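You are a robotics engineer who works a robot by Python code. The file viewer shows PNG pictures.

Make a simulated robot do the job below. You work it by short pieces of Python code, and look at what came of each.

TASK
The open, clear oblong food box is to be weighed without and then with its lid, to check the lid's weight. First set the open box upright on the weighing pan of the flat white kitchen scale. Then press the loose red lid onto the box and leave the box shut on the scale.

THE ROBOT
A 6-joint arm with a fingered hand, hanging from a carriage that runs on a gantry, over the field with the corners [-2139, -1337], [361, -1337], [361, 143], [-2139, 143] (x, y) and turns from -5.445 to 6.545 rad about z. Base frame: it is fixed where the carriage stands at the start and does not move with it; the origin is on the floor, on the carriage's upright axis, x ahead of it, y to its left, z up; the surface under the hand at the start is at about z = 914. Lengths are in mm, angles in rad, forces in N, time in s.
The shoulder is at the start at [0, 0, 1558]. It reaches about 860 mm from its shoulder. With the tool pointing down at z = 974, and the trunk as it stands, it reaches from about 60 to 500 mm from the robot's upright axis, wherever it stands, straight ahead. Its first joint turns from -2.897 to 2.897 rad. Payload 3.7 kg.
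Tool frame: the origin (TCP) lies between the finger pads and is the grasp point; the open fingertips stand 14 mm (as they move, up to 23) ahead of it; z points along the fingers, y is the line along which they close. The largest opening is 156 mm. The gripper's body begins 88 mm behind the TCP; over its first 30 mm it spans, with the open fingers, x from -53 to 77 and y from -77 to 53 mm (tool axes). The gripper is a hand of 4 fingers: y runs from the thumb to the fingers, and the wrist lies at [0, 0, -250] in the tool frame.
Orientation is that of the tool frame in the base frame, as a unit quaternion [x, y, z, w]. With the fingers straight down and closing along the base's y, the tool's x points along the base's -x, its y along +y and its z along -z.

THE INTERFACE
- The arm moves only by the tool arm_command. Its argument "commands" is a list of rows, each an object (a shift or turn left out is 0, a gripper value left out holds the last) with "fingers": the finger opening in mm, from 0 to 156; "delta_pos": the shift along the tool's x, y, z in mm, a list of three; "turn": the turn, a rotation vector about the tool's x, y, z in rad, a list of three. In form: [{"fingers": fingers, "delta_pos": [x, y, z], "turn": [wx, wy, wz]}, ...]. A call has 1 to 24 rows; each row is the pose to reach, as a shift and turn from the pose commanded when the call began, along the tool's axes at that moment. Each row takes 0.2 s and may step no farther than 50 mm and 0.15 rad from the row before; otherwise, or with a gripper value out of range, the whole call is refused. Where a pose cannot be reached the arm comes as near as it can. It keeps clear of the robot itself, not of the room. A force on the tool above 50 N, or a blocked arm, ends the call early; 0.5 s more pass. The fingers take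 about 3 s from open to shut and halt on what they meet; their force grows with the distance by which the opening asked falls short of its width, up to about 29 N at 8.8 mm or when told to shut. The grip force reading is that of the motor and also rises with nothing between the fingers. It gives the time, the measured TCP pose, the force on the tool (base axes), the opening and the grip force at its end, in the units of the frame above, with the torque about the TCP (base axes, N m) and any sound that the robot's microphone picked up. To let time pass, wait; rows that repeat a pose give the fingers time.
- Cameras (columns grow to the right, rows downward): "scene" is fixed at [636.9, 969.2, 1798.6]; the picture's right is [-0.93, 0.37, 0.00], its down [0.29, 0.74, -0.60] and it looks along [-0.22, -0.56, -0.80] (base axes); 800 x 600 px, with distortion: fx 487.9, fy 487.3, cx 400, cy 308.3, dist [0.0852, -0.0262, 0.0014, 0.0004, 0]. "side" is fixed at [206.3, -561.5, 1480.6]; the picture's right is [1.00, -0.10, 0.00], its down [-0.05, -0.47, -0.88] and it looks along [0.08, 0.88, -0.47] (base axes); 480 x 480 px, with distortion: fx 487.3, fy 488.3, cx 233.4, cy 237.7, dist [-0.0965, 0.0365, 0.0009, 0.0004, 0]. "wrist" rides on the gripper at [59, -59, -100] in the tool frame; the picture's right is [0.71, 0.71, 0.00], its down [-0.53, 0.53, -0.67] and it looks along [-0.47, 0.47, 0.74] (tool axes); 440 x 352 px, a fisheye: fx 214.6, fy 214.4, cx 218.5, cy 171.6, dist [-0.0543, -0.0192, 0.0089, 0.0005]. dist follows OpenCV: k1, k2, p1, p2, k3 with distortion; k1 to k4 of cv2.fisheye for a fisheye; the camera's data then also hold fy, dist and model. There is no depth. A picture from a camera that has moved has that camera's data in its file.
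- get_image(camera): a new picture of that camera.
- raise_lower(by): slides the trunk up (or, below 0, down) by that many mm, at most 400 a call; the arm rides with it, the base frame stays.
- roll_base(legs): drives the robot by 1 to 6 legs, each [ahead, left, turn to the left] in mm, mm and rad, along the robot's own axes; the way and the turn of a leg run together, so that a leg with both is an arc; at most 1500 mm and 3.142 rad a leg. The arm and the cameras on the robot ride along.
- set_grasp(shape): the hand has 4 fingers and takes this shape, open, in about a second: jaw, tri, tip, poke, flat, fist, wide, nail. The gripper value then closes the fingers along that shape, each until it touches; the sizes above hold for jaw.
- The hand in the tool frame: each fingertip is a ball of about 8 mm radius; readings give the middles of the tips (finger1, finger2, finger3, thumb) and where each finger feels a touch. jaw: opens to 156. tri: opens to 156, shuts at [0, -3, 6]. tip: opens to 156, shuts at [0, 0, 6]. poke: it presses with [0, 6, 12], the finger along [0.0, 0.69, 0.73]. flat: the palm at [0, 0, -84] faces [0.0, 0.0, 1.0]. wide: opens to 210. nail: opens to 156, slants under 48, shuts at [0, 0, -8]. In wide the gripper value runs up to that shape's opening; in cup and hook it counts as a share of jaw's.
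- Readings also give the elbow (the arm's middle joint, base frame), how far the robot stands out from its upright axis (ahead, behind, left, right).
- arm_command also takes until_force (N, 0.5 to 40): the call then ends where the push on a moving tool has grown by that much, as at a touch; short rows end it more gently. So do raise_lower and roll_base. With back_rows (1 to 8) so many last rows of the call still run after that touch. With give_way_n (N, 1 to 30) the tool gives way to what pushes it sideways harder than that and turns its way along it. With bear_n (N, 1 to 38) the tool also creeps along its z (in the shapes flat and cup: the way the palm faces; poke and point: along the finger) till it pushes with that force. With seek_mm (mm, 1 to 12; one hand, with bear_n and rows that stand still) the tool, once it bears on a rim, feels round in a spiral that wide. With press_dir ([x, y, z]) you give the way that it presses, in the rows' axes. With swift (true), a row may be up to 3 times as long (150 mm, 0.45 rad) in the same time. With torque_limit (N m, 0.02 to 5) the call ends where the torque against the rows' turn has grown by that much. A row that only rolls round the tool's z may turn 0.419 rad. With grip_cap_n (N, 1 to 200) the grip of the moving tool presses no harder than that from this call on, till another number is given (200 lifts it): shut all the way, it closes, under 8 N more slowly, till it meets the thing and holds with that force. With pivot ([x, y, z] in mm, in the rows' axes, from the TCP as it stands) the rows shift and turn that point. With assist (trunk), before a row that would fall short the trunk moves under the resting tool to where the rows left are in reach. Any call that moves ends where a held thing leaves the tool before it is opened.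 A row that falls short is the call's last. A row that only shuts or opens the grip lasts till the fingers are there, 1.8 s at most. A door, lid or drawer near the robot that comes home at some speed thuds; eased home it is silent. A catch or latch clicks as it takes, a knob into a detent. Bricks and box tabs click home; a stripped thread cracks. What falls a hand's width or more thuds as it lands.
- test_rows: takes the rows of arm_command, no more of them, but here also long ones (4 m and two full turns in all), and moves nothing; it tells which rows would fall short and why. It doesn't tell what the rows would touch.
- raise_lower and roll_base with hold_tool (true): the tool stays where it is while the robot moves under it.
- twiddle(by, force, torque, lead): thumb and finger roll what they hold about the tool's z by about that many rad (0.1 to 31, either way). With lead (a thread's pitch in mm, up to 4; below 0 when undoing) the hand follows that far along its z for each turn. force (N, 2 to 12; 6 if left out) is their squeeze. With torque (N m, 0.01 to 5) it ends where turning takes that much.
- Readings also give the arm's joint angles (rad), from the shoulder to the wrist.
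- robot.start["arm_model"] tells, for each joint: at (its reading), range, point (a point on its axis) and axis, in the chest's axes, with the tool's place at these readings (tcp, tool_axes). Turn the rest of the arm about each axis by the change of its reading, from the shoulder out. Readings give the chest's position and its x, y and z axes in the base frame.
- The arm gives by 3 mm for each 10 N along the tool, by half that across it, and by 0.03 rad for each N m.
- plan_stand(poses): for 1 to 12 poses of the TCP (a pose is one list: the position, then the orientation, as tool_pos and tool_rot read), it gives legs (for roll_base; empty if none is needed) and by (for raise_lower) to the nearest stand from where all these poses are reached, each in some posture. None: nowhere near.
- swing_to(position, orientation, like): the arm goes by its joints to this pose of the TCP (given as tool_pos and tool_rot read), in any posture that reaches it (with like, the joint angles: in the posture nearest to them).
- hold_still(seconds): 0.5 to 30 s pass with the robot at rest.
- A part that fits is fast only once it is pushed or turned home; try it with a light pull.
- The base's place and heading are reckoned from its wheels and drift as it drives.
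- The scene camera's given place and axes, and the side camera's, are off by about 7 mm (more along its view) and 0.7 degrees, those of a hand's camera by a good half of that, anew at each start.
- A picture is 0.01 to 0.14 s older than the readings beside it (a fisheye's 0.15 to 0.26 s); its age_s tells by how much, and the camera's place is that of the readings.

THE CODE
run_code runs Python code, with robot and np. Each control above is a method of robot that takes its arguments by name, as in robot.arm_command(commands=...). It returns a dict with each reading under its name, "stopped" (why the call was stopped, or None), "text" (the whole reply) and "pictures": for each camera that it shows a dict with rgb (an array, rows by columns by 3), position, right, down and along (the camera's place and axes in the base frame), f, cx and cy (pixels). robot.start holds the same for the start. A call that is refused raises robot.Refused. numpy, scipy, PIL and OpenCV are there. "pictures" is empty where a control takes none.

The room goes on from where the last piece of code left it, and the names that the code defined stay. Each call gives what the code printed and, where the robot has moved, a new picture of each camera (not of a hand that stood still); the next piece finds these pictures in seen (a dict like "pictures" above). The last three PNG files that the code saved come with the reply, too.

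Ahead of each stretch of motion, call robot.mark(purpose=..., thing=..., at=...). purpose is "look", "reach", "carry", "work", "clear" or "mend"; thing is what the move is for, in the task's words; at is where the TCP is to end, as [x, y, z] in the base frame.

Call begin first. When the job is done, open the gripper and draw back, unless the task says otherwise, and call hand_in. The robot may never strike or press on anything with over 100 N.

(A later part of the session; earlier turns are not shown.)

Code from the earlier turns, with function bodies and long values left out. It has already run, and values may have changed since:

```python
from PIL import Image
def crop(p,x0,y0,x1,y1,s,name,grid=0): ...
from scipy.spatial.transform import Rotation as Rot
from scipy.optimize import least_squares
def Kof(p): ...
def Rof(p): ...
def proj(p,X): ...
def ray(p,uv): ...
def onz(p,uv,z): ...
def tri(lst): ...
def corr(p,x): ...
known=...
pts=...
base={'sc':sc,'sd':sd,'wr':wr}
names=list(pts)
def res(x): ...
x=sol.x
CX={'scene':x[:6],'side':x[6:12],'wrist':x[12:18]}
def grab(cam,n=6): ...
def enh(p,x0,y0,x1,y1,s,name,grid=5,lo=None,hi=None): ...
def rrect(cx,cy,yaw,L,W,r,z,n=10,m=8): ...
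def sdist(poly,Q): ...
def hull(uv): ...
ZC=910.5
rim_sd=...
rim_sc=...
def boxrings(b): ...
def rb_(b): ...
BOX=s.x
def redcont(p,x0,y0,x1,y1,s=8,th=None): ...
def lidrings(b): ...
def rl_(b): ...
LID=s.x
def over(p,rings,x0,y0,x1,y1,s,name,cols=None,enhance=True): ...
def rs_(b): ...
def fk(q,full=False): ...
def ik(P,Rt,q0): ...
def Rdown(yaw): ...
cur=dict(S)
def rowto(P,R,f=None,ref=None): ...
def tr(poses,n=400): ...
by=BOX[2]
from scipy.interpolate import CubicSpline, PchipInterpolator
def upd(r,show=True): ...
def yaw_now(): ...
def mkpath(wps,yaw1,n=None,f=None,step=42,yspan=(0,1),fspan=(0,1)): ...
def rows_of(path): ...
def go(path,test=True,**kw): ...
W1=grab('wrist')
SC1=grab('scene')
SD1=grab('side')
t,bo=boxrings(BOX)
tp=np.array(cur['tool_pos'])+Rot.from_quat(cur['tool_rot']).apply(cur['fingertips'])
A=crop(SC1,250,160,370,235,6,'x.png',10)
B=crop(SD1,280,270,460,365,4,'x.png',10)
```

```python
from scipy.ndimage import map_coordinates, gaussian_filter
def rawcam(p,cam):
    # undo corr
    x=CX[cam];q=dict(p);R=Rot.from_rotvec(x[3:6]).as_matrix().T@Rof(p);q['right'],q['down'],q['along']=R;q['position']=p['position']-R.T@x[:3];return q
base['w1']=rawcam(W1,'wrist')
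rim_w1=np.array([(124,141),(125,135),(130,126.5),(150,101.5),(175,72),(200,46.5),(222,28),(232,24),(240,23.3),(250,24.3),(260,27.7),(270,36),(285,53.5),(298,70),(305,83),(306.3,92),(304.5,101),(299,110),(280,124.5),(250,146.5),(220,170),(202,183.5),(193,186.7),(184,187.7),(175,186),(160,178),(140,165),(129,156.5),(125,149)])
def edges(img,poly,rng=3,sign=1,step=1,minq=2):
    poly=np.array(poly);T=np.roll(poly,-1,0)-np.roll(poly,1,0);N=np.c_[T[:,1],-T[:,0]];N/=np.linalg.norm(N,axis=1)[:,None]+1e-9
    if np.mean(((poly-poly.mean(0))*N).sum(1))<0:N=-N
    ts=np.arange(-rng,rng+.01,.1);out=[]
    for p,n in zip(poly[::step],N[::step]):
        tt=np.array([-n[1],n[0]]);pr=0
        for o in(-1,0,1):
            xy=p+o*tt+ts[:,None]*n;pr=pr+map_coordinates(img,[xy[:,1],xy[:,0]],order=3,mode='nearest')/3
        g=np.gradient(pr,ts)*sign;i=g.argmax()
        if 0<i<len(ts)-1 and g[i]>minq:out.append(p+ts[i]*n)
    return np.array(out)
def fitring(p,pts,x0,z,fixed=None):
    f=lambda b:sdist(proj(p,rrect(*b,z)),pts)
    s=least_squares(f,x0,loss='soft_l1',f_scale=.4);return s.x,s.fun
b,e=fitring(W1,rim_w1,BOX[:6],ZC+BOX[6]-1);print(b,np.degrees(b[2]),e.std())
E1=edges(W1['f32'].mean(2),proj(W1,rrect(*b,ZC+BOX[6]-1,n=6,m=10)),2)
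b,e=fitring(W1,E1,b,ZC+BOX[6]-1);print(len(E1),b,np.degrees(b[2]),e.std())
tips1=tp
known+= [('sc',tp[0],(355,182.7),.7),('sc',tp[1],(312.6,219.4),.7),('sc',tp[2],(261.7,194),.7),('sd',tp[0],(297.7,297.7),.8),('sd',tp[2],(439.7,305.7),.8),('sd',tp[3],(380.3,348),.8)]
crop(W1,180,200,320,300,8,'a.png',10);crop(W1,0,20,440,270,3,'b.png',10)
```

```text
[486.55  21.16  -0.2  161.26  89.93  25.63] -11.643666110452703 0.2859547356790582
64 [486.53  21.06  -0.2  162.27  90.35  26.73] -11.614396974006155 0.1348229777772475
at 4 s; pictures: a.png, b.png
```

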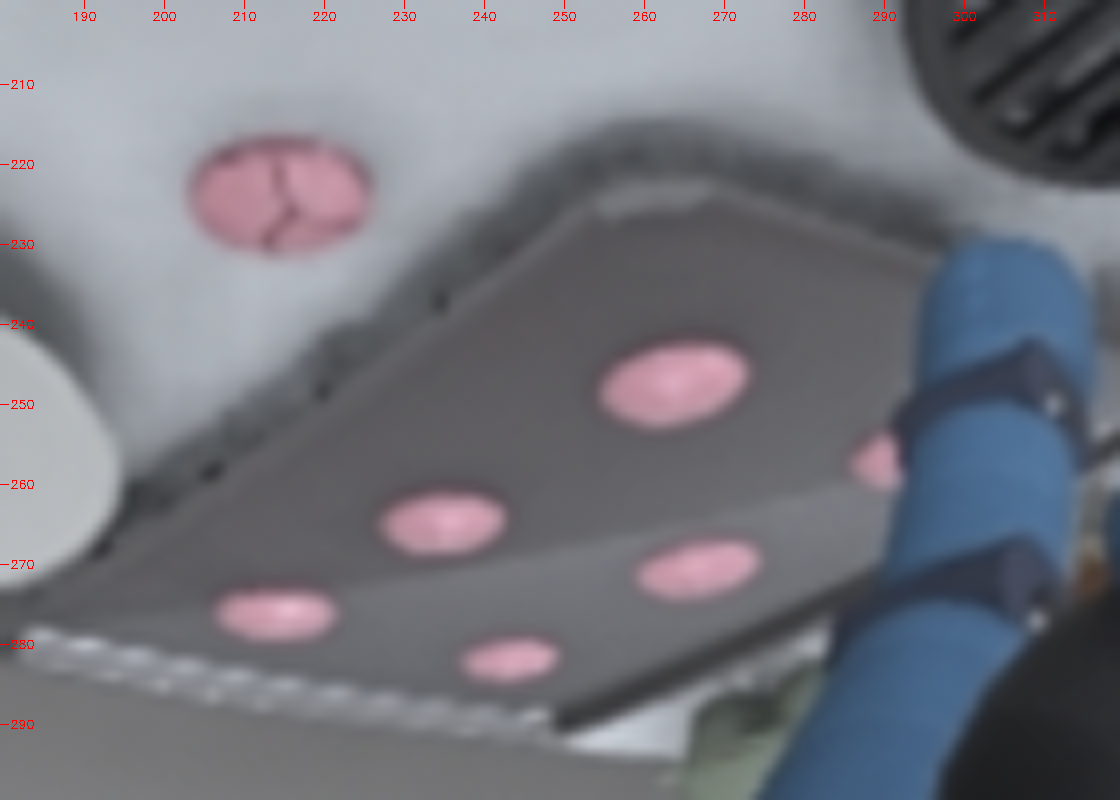

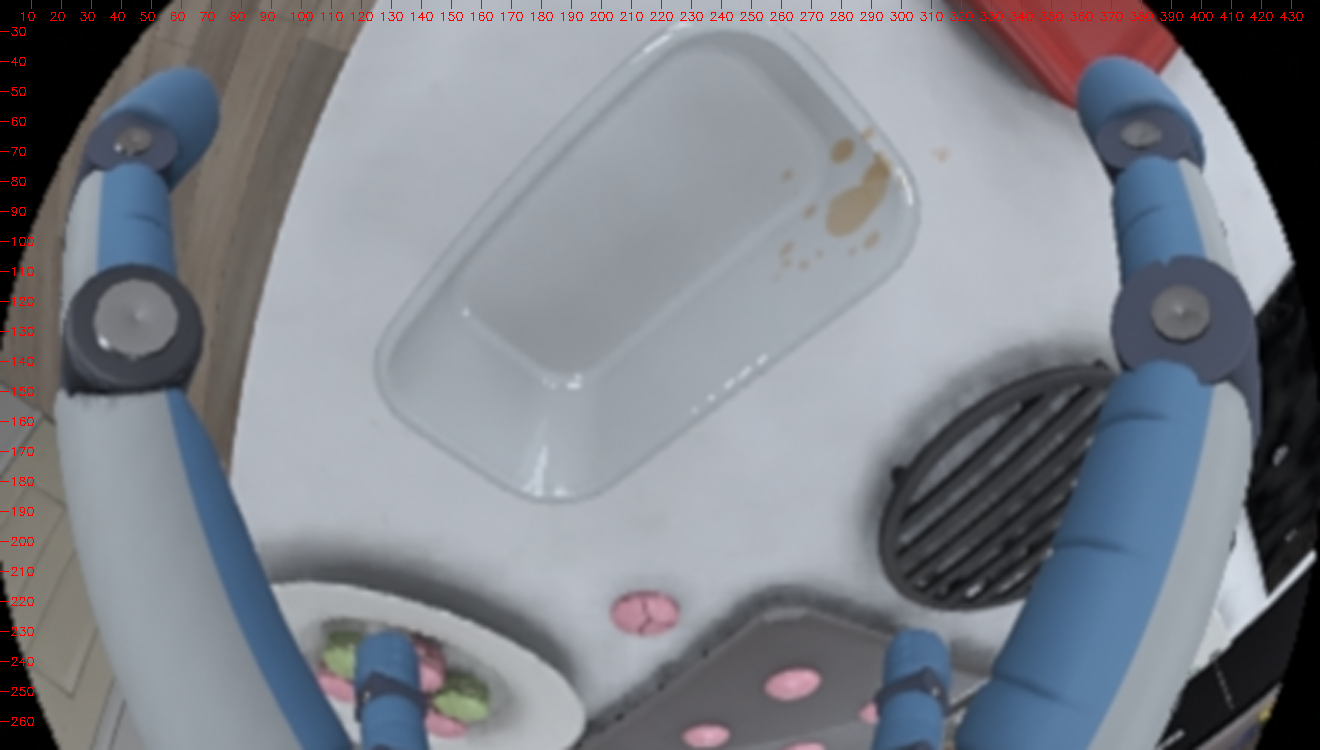

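```python
known+=[('w1',tp[0],(371,52),2),('w1',tp[1],(305.5,239.7),1.2),('w1',tp[2],(128.5,240.3),1.2),('w1',tp[3],(58.5,56),2)]
for n,uv in {'m1':(263.7,247.5),'m2':(235,264.8),'m5':(266.8,270.7),'m6':(243.3,282),'bm':(216,226),'st':(280.2,69.6),'st2':(313.2,71)}.items():pts[n][0]['w1']=uv
camidx={'sc':0,'sd':1,'wr':2,'w1':2}
def res2(x):
    cams={c:corr(base[c],x[6*i:6*i+6]) for c,i in camidx.items()}
    cams['w1']=corr(cams['w1'],x[21:27])
    r=[]
    for i in range(3):
        k=.6 if i==2 else 1
        r+=list(x[6*i:6*i+3]/(np.array([4,4,7])*k))+list(x[6*i+3:6*i+6]/(0.009*k))
    zh,zm,zc=x[18:21]; r+=[(zh-914)/3,(zh-zc-3)/3]
    r+=list(x[21:24]/.5)+list(x[24:27]/.002)
    b=x[27:34]; X=x[34:].reshape(-1,3)
    for c,P,uv,s in known: r+=list((proj(cams[c],P)[0]-uv)/s)
    for n,P in zip(names,X):
        for c,uv in pts[n][0].items(): r+=list((proj(cams[c],P)[0]-uv)/.5)
        g=pts[n][1]
        if g: r.append((P[2]-{'h':zh,'m':zm,'c':zc}[g])/.5)
    ring=np.vstack([rrect(*b[:6],b[6]),rrect(*b[:6],b[6]-2.5)])
    for c,Q,s in(('sd',rim_sd,.8),('sc',rim_sc,.8),('w1',rim_w1,.6)): r+=list(sdist(hull(proj(cams[c],ring)),Q)/s)
    return np.array(r)
sol2=least_squares(res2,np.r_[x[:21],np.zeros(6),BOX[:6],970,x[21:]],x_scale='jac')
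x2=sol2.x;print(sol2.cost,len(sol2.fun));print(x2[:18].reshape(3,6)*[1,1,1,57.3,57.3,57.3],x2[18:21],x2[21:27]);print('box',x2[27:34],np.degrees(x2[29]))
for n,P in zip(names,x2[34:].reshape(-1,3)):print(n,P)
print(sol2.fun[26:26+2*len(known)].reshape(-1,2).T)
print(sol2.fun[26+2*len(known):])
```

```text
53.097296668928664 232
[[ 2.81  3.1  -1.28  0.2  -0.32 -0.32]
 [ 4.95  2.32 -3.58  0.16 -0.34 -0.31]
 [ 1.46 -0.62  6.44 -0.39 -0.33 -0.46]] [911.51 913.02 908.31] [ 0.69 -0.03 -0.04 -0.   -0.   -0.  ]
box [485.02  23.07  -0.21 161.45  90.5   25.61 968.13] -11.80094203796418
hobn [354.93 321.22 911.17]
hobf [354.45 852.12 911.32]
xD [201.69 438.28 911.55]
xC [200.9  642.54 911.72]
D [302.18 497.44 911.69]
C [301.01 702.08 911.52]
T [456.12 828.58 925.21]
m1 [692.38 286.13 913.08]
m2 [795.44 288.33 912.96]
m4 [695.02 392.61 913.09]
m5 [792.44 394.6  912.97]
m6 [895.69 396.52 912.98]
bm [667.87 150.12 918.4 ]
st [419.16  67.43 908.33]
st2 [394.96  97.26 908.28]
[[-0.83 -0.46  0.78  0.23  0.39 -0.64 -0.82  0.82 -0.5   0.06 -0.64 -0.53  0.55  1.49  0.24 -2.76 -1.38 -0.4  -3.08 -0.39 -1.04]
 [ 0.69 -1.49 -0.3   0.74  0.58 -0.53 -0.11  0.91 -0.66  0.39  0.66  0.32  0.17 -0.11  0.37 -0.5  -1.36  1.14 -2.31 -0.98  2.67]]
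[-0.56 -0.75 -0.36 -1.22 -0.67 -0.33 -0.11 -0.51 -1.32 -0.37  0.66  0.86 -0.18 -0.73 -0.56 -0.31  0.09  0.5   0.4  -0.05 -0.33 -0.74 -0.79  0.43  0.14  0.41
  0.11  0.36 -0.07 -0.24  0.36  0.13  0.1  -0.28  0.28 -0.26  0.18  0.04  0.06  0.09 -0.3   0.52 -0.24  0.55 -0.04  0.04  0.33  0.43  0.47 -0.02  0.13  0.23
 -0.09  0.38  0.25  0.37  0.48 -0.11 -0.11  0.13 -0.17  0.33  0.15  0.14 -0.1   0.51 -0.08  0.42  0.01 -0.1   0.16 -0.01  0.28  0.14  0.26  0.42 -0.07  0.03
  0.12 -0.52  0.76 -0.15  0.83 -0.21 -0.12  1.27  0.79  0.97 -0.27  0.04 -0.44 -0.05  0.33  0.3   0.48 -0.11 -0.05  0.98  0.69  0.54  0.7   0.48  0.51  0.23
  0.08  0.3  -0.14 -0.49 -0.41 -0.17  0.25 -0.26  0.12  0.11  0.49  0.36 -0.13 -0.17  0.32  0.9  -0.6  -0.47 -0.26 -0.42 -0.13 -0.53 -0.75  0.14  0.67  0.65
 -0.45 -0.74 -0.84 -0.69 -0.79 -0.28 -0.15 -0.34 -0.94  0.26  0.81  0.2   0.29 -0.43 -0.25  0.25 -0.11 -0.43 -0.51 -0.82 -0.05  0.54  0.8  -0.03 -0.87  0.28
  0.33 -0.7  -0.4  -0.49  0.08  0.45  1.12  0.54]
at 4 s; pictures: none, as the robot has not moved
```

```python
CX={'scene':x2[:6],'side':x2[6:12],'wrist':x2[12:18]}
BOX2=x2[27:34].copy()
r=go(mkpath([(485.3,22.6,965)],np.radians(-11.7),n=5,f=(200,184)))
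r=upd(robot.arm_command(commands=[{'fingers':70},{'fingers':70}],grip_cap_n=10))
```

```text
time: 6.0
tool_pos: [487.8, 25.4, 965.0]
tool_rot: [0.102, 0.995, 0.001, 0.003]
wrist_force: [-0.1, -0.2, 0.1]
wrist_torque: [-0.01, -0.01, -0.02]
opening: 181.7
grasp_force: 0.1
shape: wide
fingertips: [[98.8, -0.5, -1.9], [0.3, 99.1, -0.9], [-98.8, 0.4, -2.3], [0.1, -100.3, -2.0]]
joint angles: [-0.051, 0.66, 0.0, 0.672, 0.0, -1.325, -1.316]
elbow: [234.7, 10.4, 1312.4]
joints allow a turn about the tool's z of: [4.189, -1.571]
trunk travel left (down, up): [-625.0, 54.0]
robot x, y, heading: [-1.9, -3.4, -0.001]
stands out: [595.0, 94.0, 133.0, 94.0]
chest position: [0.6, 0.6, 1558.0]
chest axes: [[1.0, 0.0, 0.0], [0.0, 1.0, 0.0], [0.0, 0.0, 1.0]]
time: 8.8
tool_pos: [487.8, 25.5, 965.0]
tool_rot: [0.102, 0.995, 0.0, 0.004]
wrist_force: [-0.2, 0.5, -0.1]
mean force: [0.01, -0.03, -0.06]
wrist_torque: [-0.01, -0.01, 0.0]
opening: 69.0
grasp_force: 0.0
shape: wide
fingertips: [[43.2, 0.3, 6.0], [-0.7, 42.4, 6.0], [-42.5, 0.6, 6.5], [-0.1, -43.0, 6.9]]
joint angles: [-0.051, 0.658, 0.0, 0.674, 0.0, -1.326, -1.318]
elbow: [235.4, 11.9, 1311.4]
joints allow a turn about the tool's z of: [4.189, -1.571]
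trunk travel left (down, up): [-625.0, 54.0]
robot x, y, heading: [-1.9, -3.4, -0.001]
stands out: [564.0, 94.0, 102.0, 94.0]
chest position: [0.6, 0.6, 1558.0]
chest axes: [[1.0, 0.0, 0.0], [0.0, 1.0, 0.0], [0.0, 0.0, 1.0]]
at 9 s; pictures: scene, wrist, side
```

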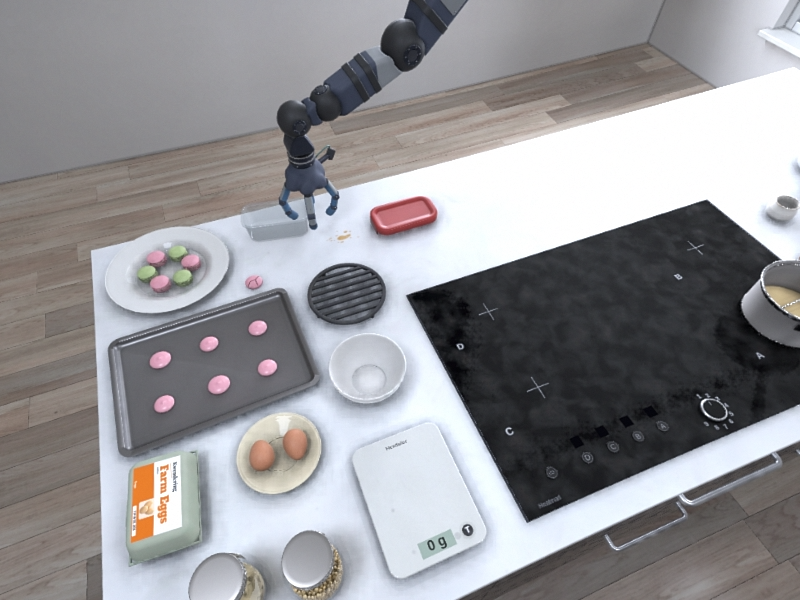

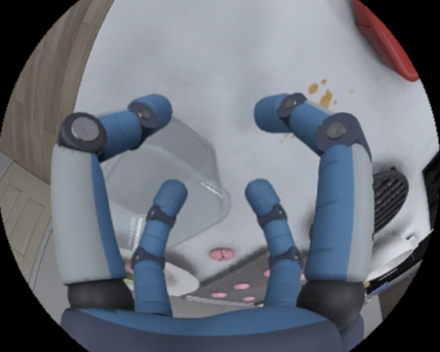

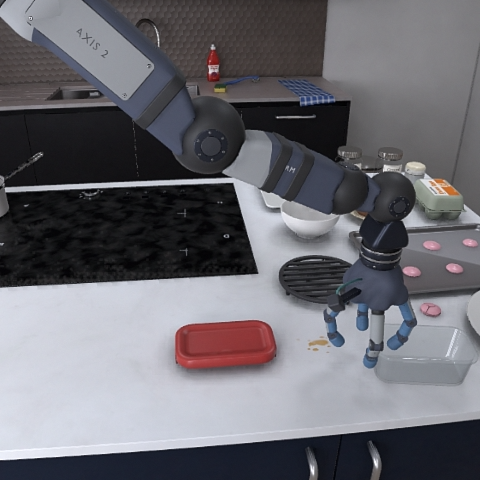

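```python
W2=grab('wrist');SC2=grab('scene');SD2=grab('side');ST2=dict(cur)
enh(SD2,310,270,480,395,7,'a.png',10);enh(SC2,205,165,365,260,8,'b.png',10);enh(W2,70,70,330,290,5,'c.png',10)
tp2=np.array(cur['tool_pos'])+Rot.from_quat(cur['tool_rot']).apply(cur['fingertips']);print(tp2,proj(SD2,tp2),proj(SC2,tp2),proj(W2,tp2))
print(r.keys())
```

```text
[[445.61  34.55 958.66]
 [497.14  66.87 959.04]
 [529.59  17.46 958.84]
 [479.23 -16.63 958.07]] [[338.26 337.97]
 [361.95 323.26]
 [390.8  340.61]
 [368.33 357.74]] [[328.95 210.9 ]
 [312.75 224.36]
 [294.56 214.97]
 [310.37 201.75]] [[272.39 117.35]
 [257.56 195.05]
 [174.06 195.3 ]
 [158.07 117.79]]
dict_keys(['stopped', 'text', 'time', 'tool_pos', 'tool_rot', 'wrist_force', 'mean force', 'wrist_torque', 'opening', 'grasp_force', 'shape', 'fingertips', 'joint angles', 'elbow', "joints allow a turn about the tool's z of", 'trunk travel left (down, up)', 'robot x, y, heading', 'stands out', 'chest position', 'chest axes', 'pictures'])
at 9 s; pictures: a.png, b.png, c.png
```

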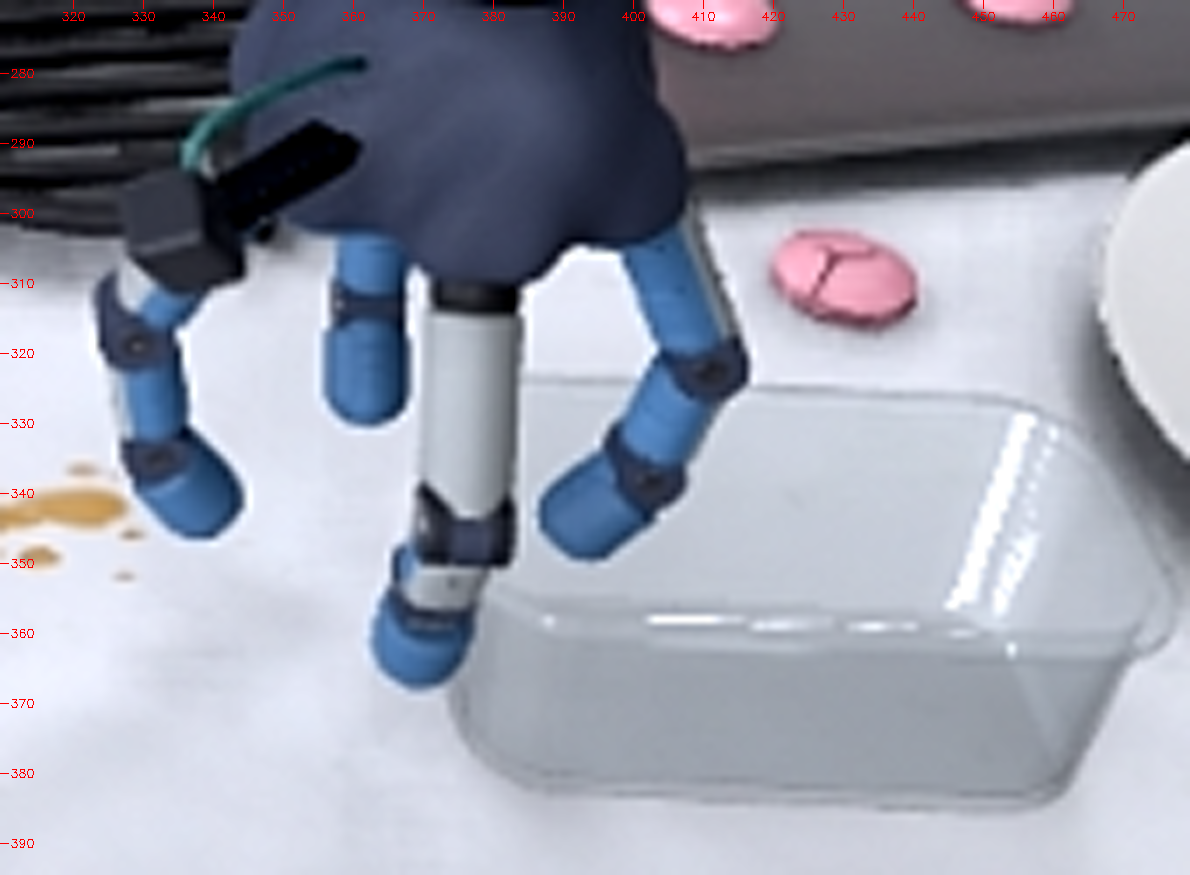

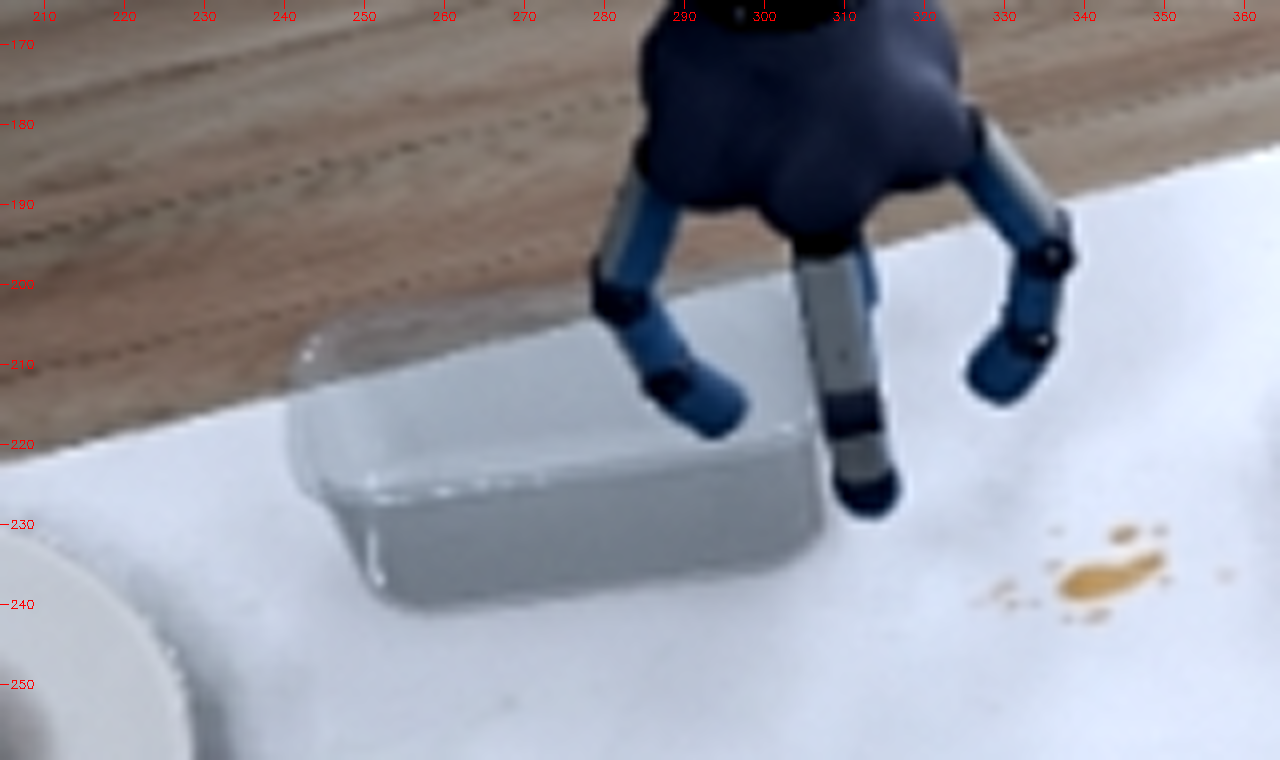

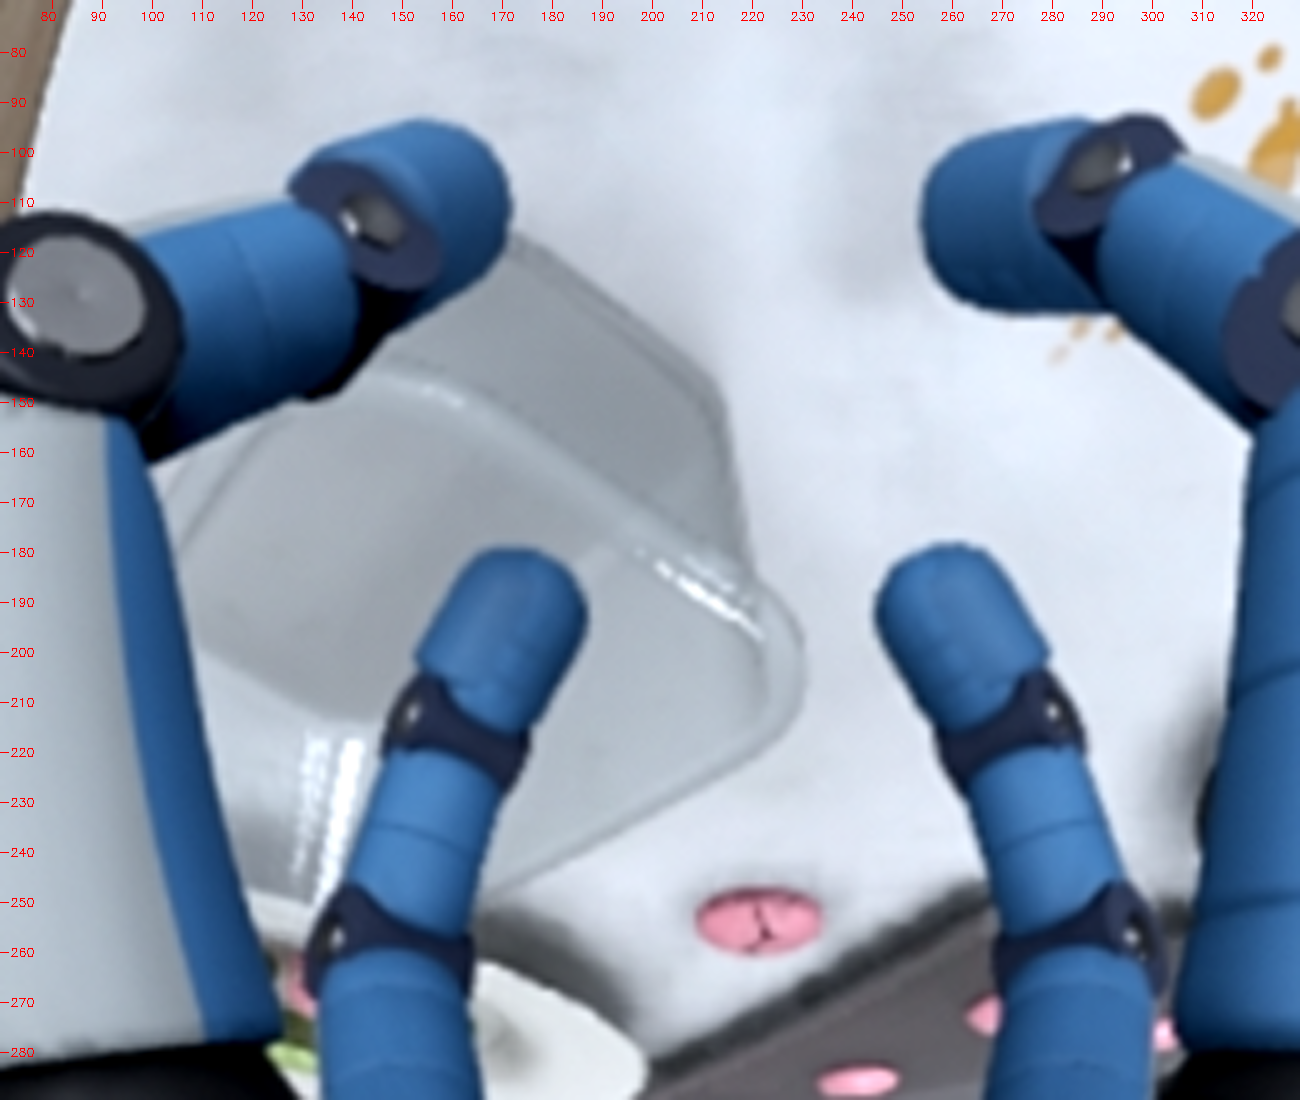

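```python
rs=[(385,323.3),(400,323.9),(430,325),(450,325.8),(458,327.5),(466,333),(472,342),(477.5,352),(478,357),(475,362),(460,363.3),(430,362),(400,360.7)]
rc=[(240.5,212),(241,220),(243.5,226),(243,206.5),(248,203.3),(260,202),(275,200.5),(252,228),(280,225)]
rw=[(228,192),(230.5,202),(229,212),(222,221),(200,233),(172,247.5)]
def ringb(b,z=None): 
    z=BOX2[6] if z is None else z
    return np.vstack([rrect(*b[:3],*BOX2[3:6],z),rrect(*b[:3],*BOX2[3:6],z-2.5)])
f=lambda b:np.r_[sdist(hull(proj(SD2,ringb(b))),rs),sdist(hull(proj(SC2,ringb(b))),rc),sdist(hull(proj(W2,ringb(b))),rw)]
s=least_squares(f,[574,4,-.2]);B3=s.x;print(B3,np.degrees(B3[2]),s.fun)
rg=[rrect(*B3,*BOX2[3:7])]
over(SD2,rg,310,270,480,395,6,'a.png');over(W2,rg,70,70,330,290,4,'b.png')
print('counter edge',onz(SD2,[(300,428.5),(400,423),(470,419)],909))
print('plate edge',onz(SD2,[(466.5,312)],930))
```

```text
[573.29  -0.69  -0.21] -11.84388749038635 [-1.2  -1.02 -0.57 -0.24  0.14 -0.08  0.8   1.53  1.54  1.29 -0.16  0.11  0.42  0.62  0.05  0.03 -0.16 -0.13 -0.58 -0.71  0.1   0.32  1.85  0.47  0.06  0.56
  0.18  0.01]
counter edge [[ 355.21  -98.    909.  ]
 [ 503.65 -106.41  909.  ]
 [ 611.29 -113.47  909.  ]]
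plate edge [[722.64 110.44 930.  ]]
at 9 s; pictures: a.png, b.png
```

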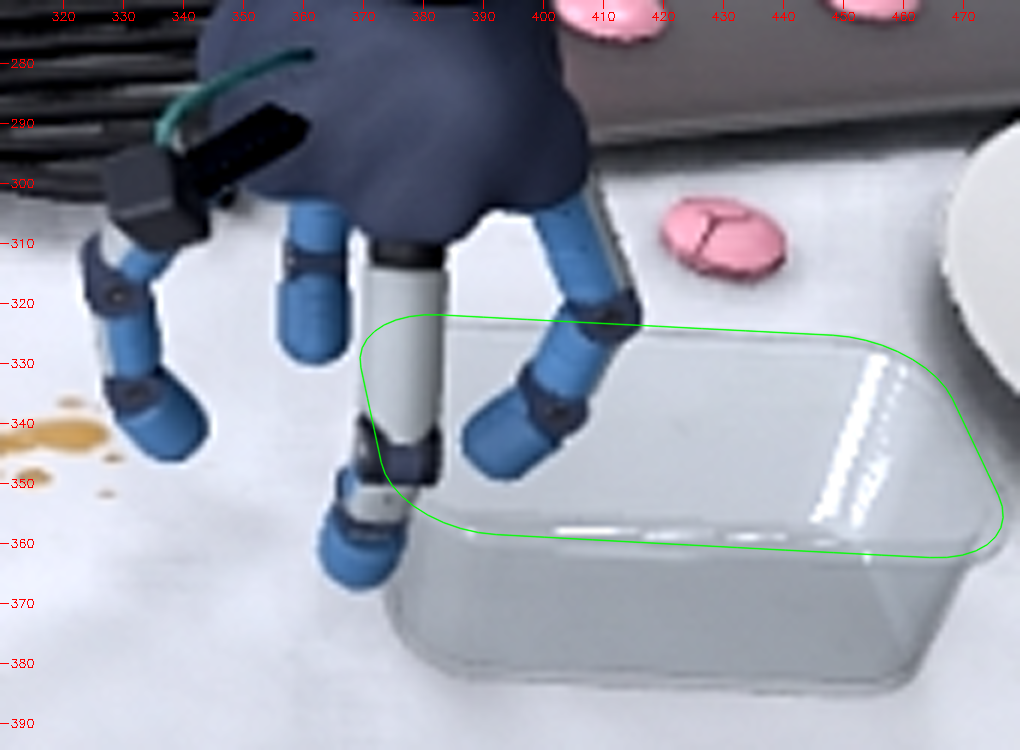

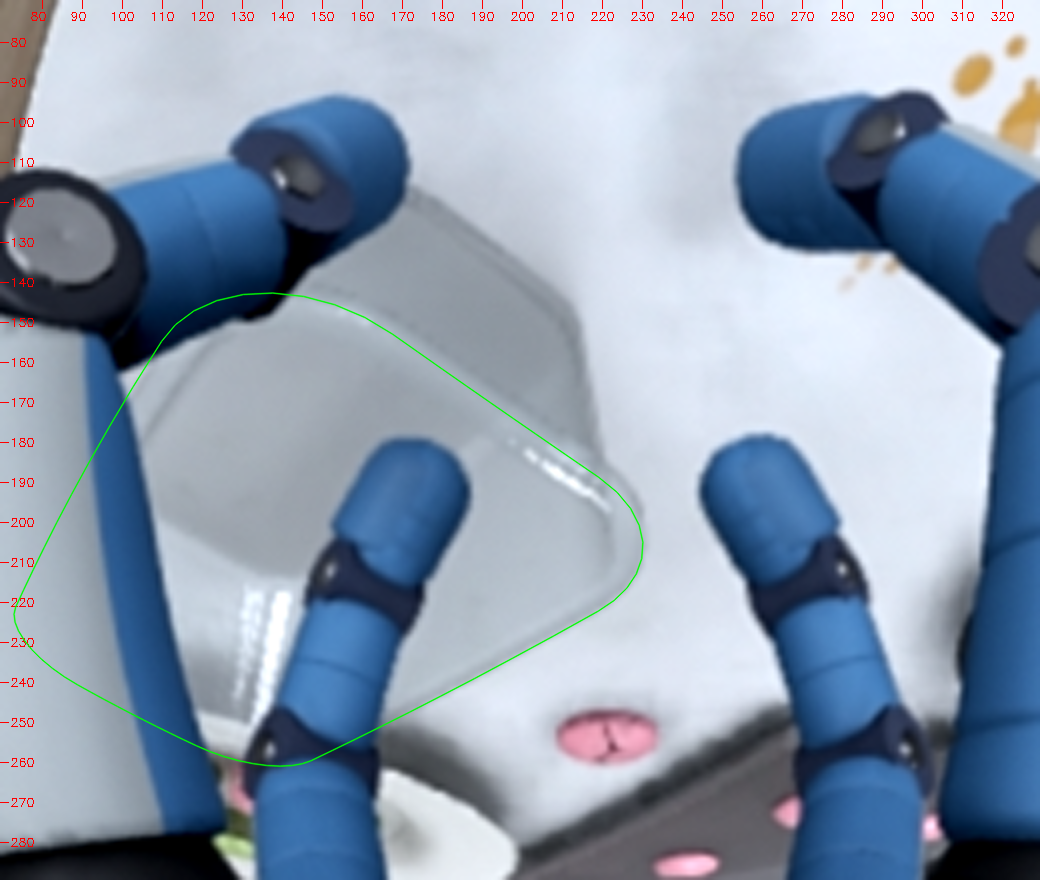

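```python
import re,ast
def tips_at(d):
    t=robot.test_rows(commands=[{'delta_pos':[float(v) for v in d]}])['text']
    return np.array(ast.literal_eval(re.search(r'base frame\): (\[\[.*?\]\])',t).group(1)))
def get_cmd():
    ft=np.array(cur['fingertips']);A=[];B=[]
    for d in ([0,0,1500.3],[0,0,-1500.3],[1500.7,0,0],[-1500.7,0,0]):
        A.append(ft+d);B.append(tips_at(d))
    A=np.vstack(A);B=np.vstack(B);R,_=Rot.align_vectors(B-B.mean(0),A-A.mean(0))
    return B.mean(0)-R.apply(A.mean(0)),R
def tilt(R): return (R*Rot.from_quat([0,1,0,0]).inv()).as_rotvec()
CMD=get_cmd();print(CMD[0],tilt(CMD[1])*1000,cur['tool_pos'],tilt(Rot.from_quat(cur['tool_rot']))*1000)
def mkpath(wps,yaw1,n=None,f=None,step=42,yspan=(0,1),fspan=(0,1)):
    global CMD
    CMD=get_cmd()
    W=np.vstack([CMD[0]]+[np.array(w,float) for w in wps]);y0=tilt(CMD[1])[2]
    d=np.r_[0,np.cumsum(np.linalg.norm(np.diff(W,axis=0),axis=1))]
    ip=PchipInterpolator(d/d[-1],W);uu=np.linspace(0,1,400);C=ip(uu);s=np.r_[0,np.cumsum(np.linalg.norm(np.diff(C,axis=0),axis=1))]
    if n is None:n=int(max(3,np.ceil(s[-1]*1.3/step),np.ceil(abs(yaw1-y0)*1.5/(yspan[1]-yspan[0])/.13)))
    t=np.linspace(0,1,400);v=np.sin(np.clip(np.minimum(t,1-t)/.28,0,1)*np.pi/2)+.03;prof=np.r_[0,np.cumsum((v[1:]+v[:-1])/2)];prof/=prof[-1]
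    out=[]
    for k in range(1,n+1):
        a=np.interp(k/n,t,prof);P=ip(np.interp(a*s[-1],s,uu))
        b=np.clip((a-yspan[0])/(yspan[1]-yspan[0]),0,1)
        ff=None
        if f is not None: ff=f[0]+(f[1]-f[0])*np.clip((k/n-fspan[0])/(fspan[1]-fspan[0]),0,1)
        out.append((P,y0+(yaw1-y0)*b,ff))
    return out
def rows_of(path): return [rowto(P,Rdown(y),f,CMD) for P,y,f in path]
th=np.radians(80);V=np.array([[np.sin(th),-(1-np.cos(th))],[1-np.cos(th),np.sin(th)]])/th
leg=np.linalg.solve(V,[360,142]);print(leg)
for s_ in np.linspace(.2,1,5):
    a=th*s_;print(np.array([[np.sin(a),-(1-np.cos(a))],[1-np.cos(a),np.sin(a)]])/th@leg)
robot.mark(purpose='mend',thing='open clear food box',at=[525,15,1030])
r=go(mkpath([(487.5,24.5,995),(525,15,1030)],np.radians(-11.8),n=5))
```

```text
Traceback (most recent call last):
  File "code17", line 13, in <module>
    CMD=get_cmd();print(CMD[0],tilt(CMD[1])*1000,cur['tool_pos'],tilt(Rot.from_quat(cur['tool_rot']))*1000)
  File "code17", line 9, in get_cmd
    A.append(ft+d);B.append(tips_at(d))
                            ~~~~~~~^^^
  File "code17", line 4, in tips_at
    t=robot.test_rows(commands=[{'delta_pos':[float(v) for v in d]}])['text']
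      ~~~~~~~~~~~~~~~^^^^^^^^^^^^^^^^^^^^^^^^^^^^^^^^^^^^^^^^^^^^^^^^
Refused: 1500.3 is not a number from -1500 to 1500
at 9 s; pictures: none, as the robot has not moved
```

```python
def get_cmd():
    ft=np.array(cur['fingertips']);A=[];B=[]
    for d in ([0,0,1400.3],[0,0,-1400.3],[1400.7,0,0],[-1400.7,0,0]):
        A.append(ft+d);B.append(tips_at(d))
    A=np.vstack(A);B=np.vstack(B);R,_=Rot.align_vectors(B-B.mean(0),A-A.mean(0))
    return B.mean(0)-R.apply(A.mean(0)),R
def tilt(R): return (R*Rot.from_quat([0,1,0,0]).inv()).as_rotvec()
CMD=get_cmd();print(CMD[0],tilt(CMD[1])*1000,cur['tool_pos'],tilt(Rot.from_quat(cur['tool_rot']))*1000)
def mkpath(wps,yaw1,n=None,f=None,step=42,yspan=(0,1),fspan=(0,1)):
    global CMD
    CMD=get_cmd()
    W=np.vstack([CMD[0]]+[np.array(w,float) for w in wps]);y0=tilt(CMD[1])[2]
    d=np.r_[0,np.cumsum(np.linalg.norm(np.diff(W,axis=0),axis=1))]
    ip=PchipInterpolator(d/d[-1],W);uu=np.linspace(0,1,400);C=ip(uu);s=np.r_[0,np.cumsum(np.linalg.norm(np.diff(C,axis=0),axis=1))]
    if n is None:n=int(max(3,np.ceil(s[-1]*1.3/step),np.ceil(abs(yaw1-y0)*1.5/(yspan[1]-yspan[0])/.13)))
    t=np.linspace(0,1,400);v=np.sin(np.clip(np.minimum(t,1-t)/.28,0,1)*np.pi/2)+.03;prof=np.r_[0,np.cumsum((v[1:]+v[:-1])/2)];prof/=prof[-1]
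    out=[]
    for k in range(1,n+1):
        a=np.interp(k/n,t,prof);P=ip(np.interp(a*s[-1],s,uu))
        b=np.clip((a-yspan[0])/(yspan[1]-yspan[0]),0,1)
        ff=None
        if f is not None: ff=f[0]+(f[1]-f[0])*np.clip((k/n-fspan[0])/(fspan[1]-fspan[0]),0,1)
        out.append((P,y0+(yaw1-y0)*b,ff))
    return out
def rows_of(path): return [rowto(P,Rdown(y),f,CMD) for P,y,f in path]
th=np.radians(80);V=np.array([[np.sin(th),-(1-np.cos(th))],[1-np.cos(th),np.sin(th)]])/th
leg=np.linalg.solve(V,[360,142]);print(leg)
for s_ in np.linspace(.2,1,5):
    a=th*s_;print(np.array([[np.sin(a),-(1-np.cos(a))],[1-np.cos(a),np.sin(a)]])/th@leg)
assert np.linalg.norm(CMD[0]-cur['tool_pos'])<5
robot.mark(purpose='mend',thing='open clear food box',at=[525,15,1030])
r=go(mkpath([(487.5,24.5,995),(525,15,1030)],np.radians(-11.8),n=5))
```

```text
[486.23  24.36 963.85] [   1.85   -6.52 -205.78] [487.8, 25.5, 965.0] [   0.     -8.01 -204.31]
[ 398.66 -133.18]
[ 82.39 -15.23]
[165.79  -7.16]
[243.74  23.58]
[310.19  74.62]
[360. 142.]
time: 10.3
tool_pos: [524.2, 14.0, 1030.5]
tool_rot: [0.102, 0.995, 0.002, -0.001]
wrist_force: [-0.2, 0.0, -0.3]
wrist_torque: [0.0, -0.04, 0.0]
opening: 69.5
grasp_force: 0.2
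shape: wide
fingertips: [[43.2, 0.3, 6.0], [0.5, 42.8, 5.8], [-42.5, 0.6, 6.5], [-0.3, -43.0, 6.3]]
joint angles: [-0.021, 0.787, 0.0, 0.679, -0.037, -1.466, -1.309]
elbow: [262.2, 6.3, 1340.9]
joints allow a turn about the tool's z of: [4.363, -1.745]
trunk travel left (down, up): [-625.0, 54.0]
robot x, y, heading: [-1.9, -3.4, -0.001]
stands out: [603.0, 94.0, 94.0, 94.0]
chest position: [0.5, 0.6, 1558.0]
chest axes: [[1.0, 0.0, -0.0001], [0.0, 1.0, 0.0], [0.0001, 0.0, 1.0]]
at 10 s; pictures: scene, wrist, side
```

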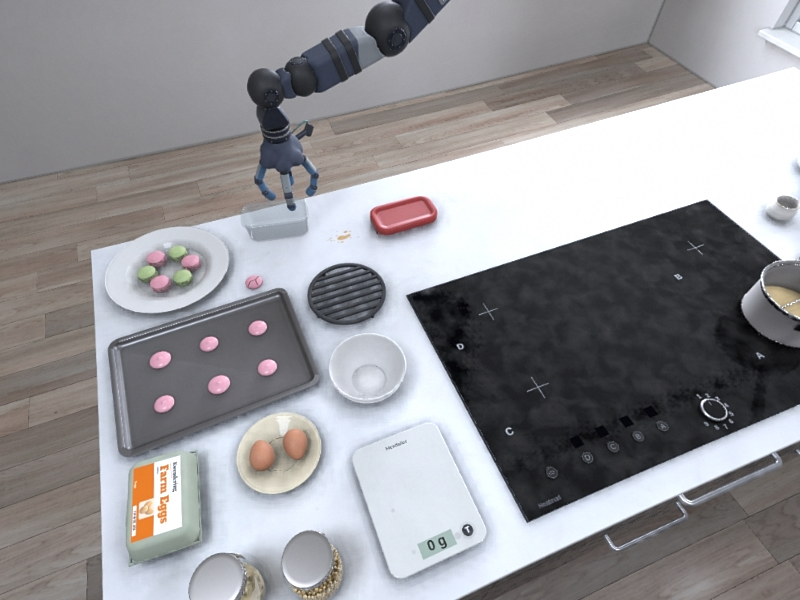

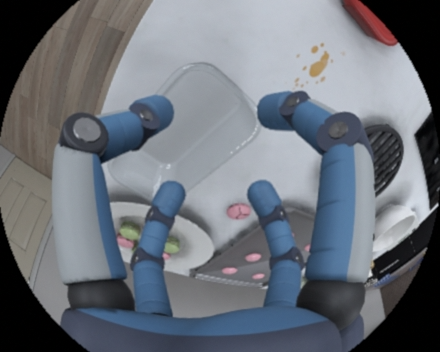

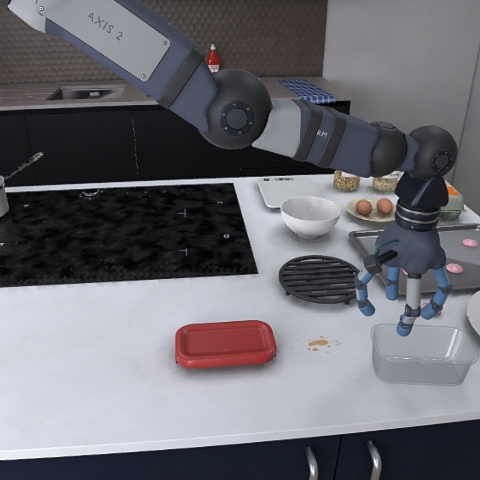

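```python
W3=grab('wrist');SC3=grab('scene');SD3=grab('side');ST3=dict(cur)
robot.mark(purpose='reach',thing='open clear food box',at=[573,-1,955])
r=upd(robot.roll_base(legs=[[float(leg[0]),float(leg[1]),float(th)]],hold_tool=True))
```

```text
time: 21.4
tool_pos: [520.0, 4.7, 1030.1]
tool_rot: [0.116, 0.993, -0.002, 0.002]
wrist_force: [0.1, 0.5, -0.1]
wrist_torque: [-0.01, 0.0, 0.01]
opening: 69.5
grasp_force: 0.1
shape: wide
fingertips: [[43.2, 0.3, 6.0], [0.5, 42.8, 5.8], [-42.5, 0.6, 6.5], [-0.3, -43.0, 6.3]]
joint angles: [2.044, -0.264, 0.0, 2.189, -0.005, -1.92, -2.011]
elbow: [318.0, 169.4, 1221.0]
trunk travel left (down, up): [-625.0, 54.0]
robot x, y, heading: [360.9, 137.8, 1.364]
stands out: [292.0, 175.0, 122.0, 262.0]
chest position: [359.8, 134.8, 1558.2]
chest axes: [[0.2047, 0.9788, 0.0001], [-0.9788, 0.2047, 0.0], [0.0, -0.0001, 1.0]]
cut short: leg 1
at 21 s; pictures: scene, wrist, side
```

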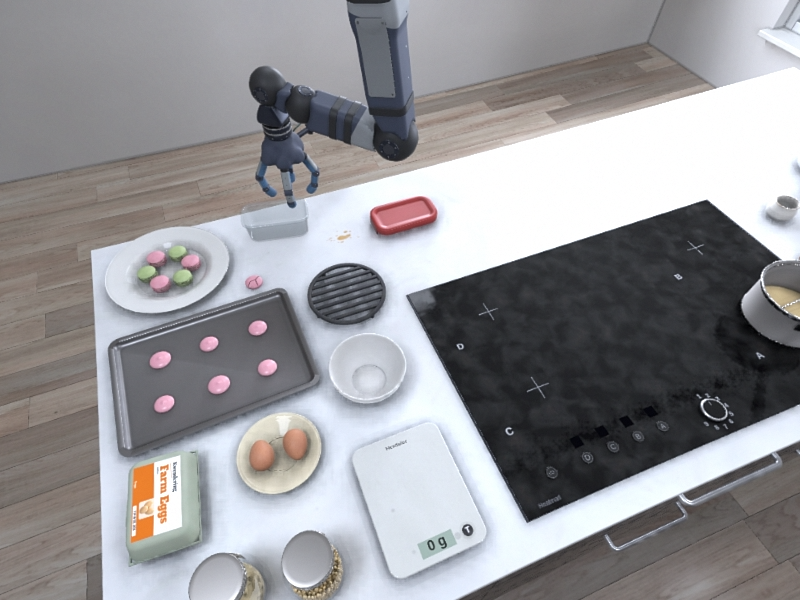

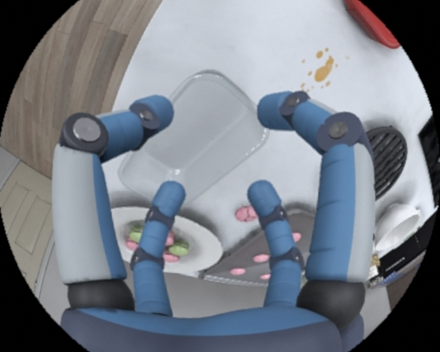

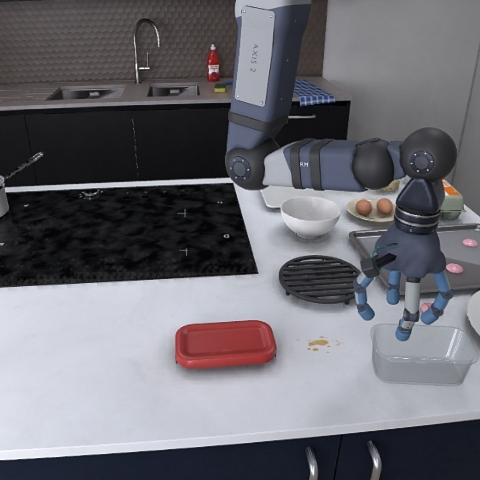

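```python
W4=grab('wrist');SC4=grab('scene');SD4=grab('side');ST4=dict(cur)
upd(robot.set_grasp(shape='tip'),False)
r=go(mkpath([(571,-3,1012)],np.radians(-12),n=4,f=(156,130)))
W5=grab('wrist');ST5=dict(cur)
over(W5,[rrect(*B3,*BOX2[3:7])],90,0,350,240,5,'a.png')
```

```text
time: 23.6
tool_pos: [571.2, -3.0, 1013.0]
tool_rot: [0.103, 0.995, 0.001, 0.0]
wrist_force: [-0.5, 0.3, -0.1]
wrist_torque: [0.0, 0.0, -0.02]
opening: 133.6
grasp_force: 0.1
shape: tip
fingertips: [[112.4, 0.1, -9.1], [0.0, 72.6, 5.5], [-115.0, -0.5, -11.7], [0.3, -74.4, 6.2]]
joint angles: [1.944, -0.138, 0.0, 2.009, 0.01, -1.873, -1.951]
elbow: [350.0, 137.3, 1218.7]
joints allow a turn about the tool's z of: [4.887, -1.047]
trunk travel left (down, up): [-625.0, 54.0]
robot x, y, heading: [360.9, 137.7, 1.364]
stands out: [292.0, 179.0, 94.0, 361.0]
chest position: [359.8, 134.7, 1558.2]
chest axes: [[0.2049, 0.9788, 0.0], [-0.9788, 0.2049, 0.0], [0.0, 0.0, 1.0]]
at 24 s; pictures: scene, wrist, side, a.png
```

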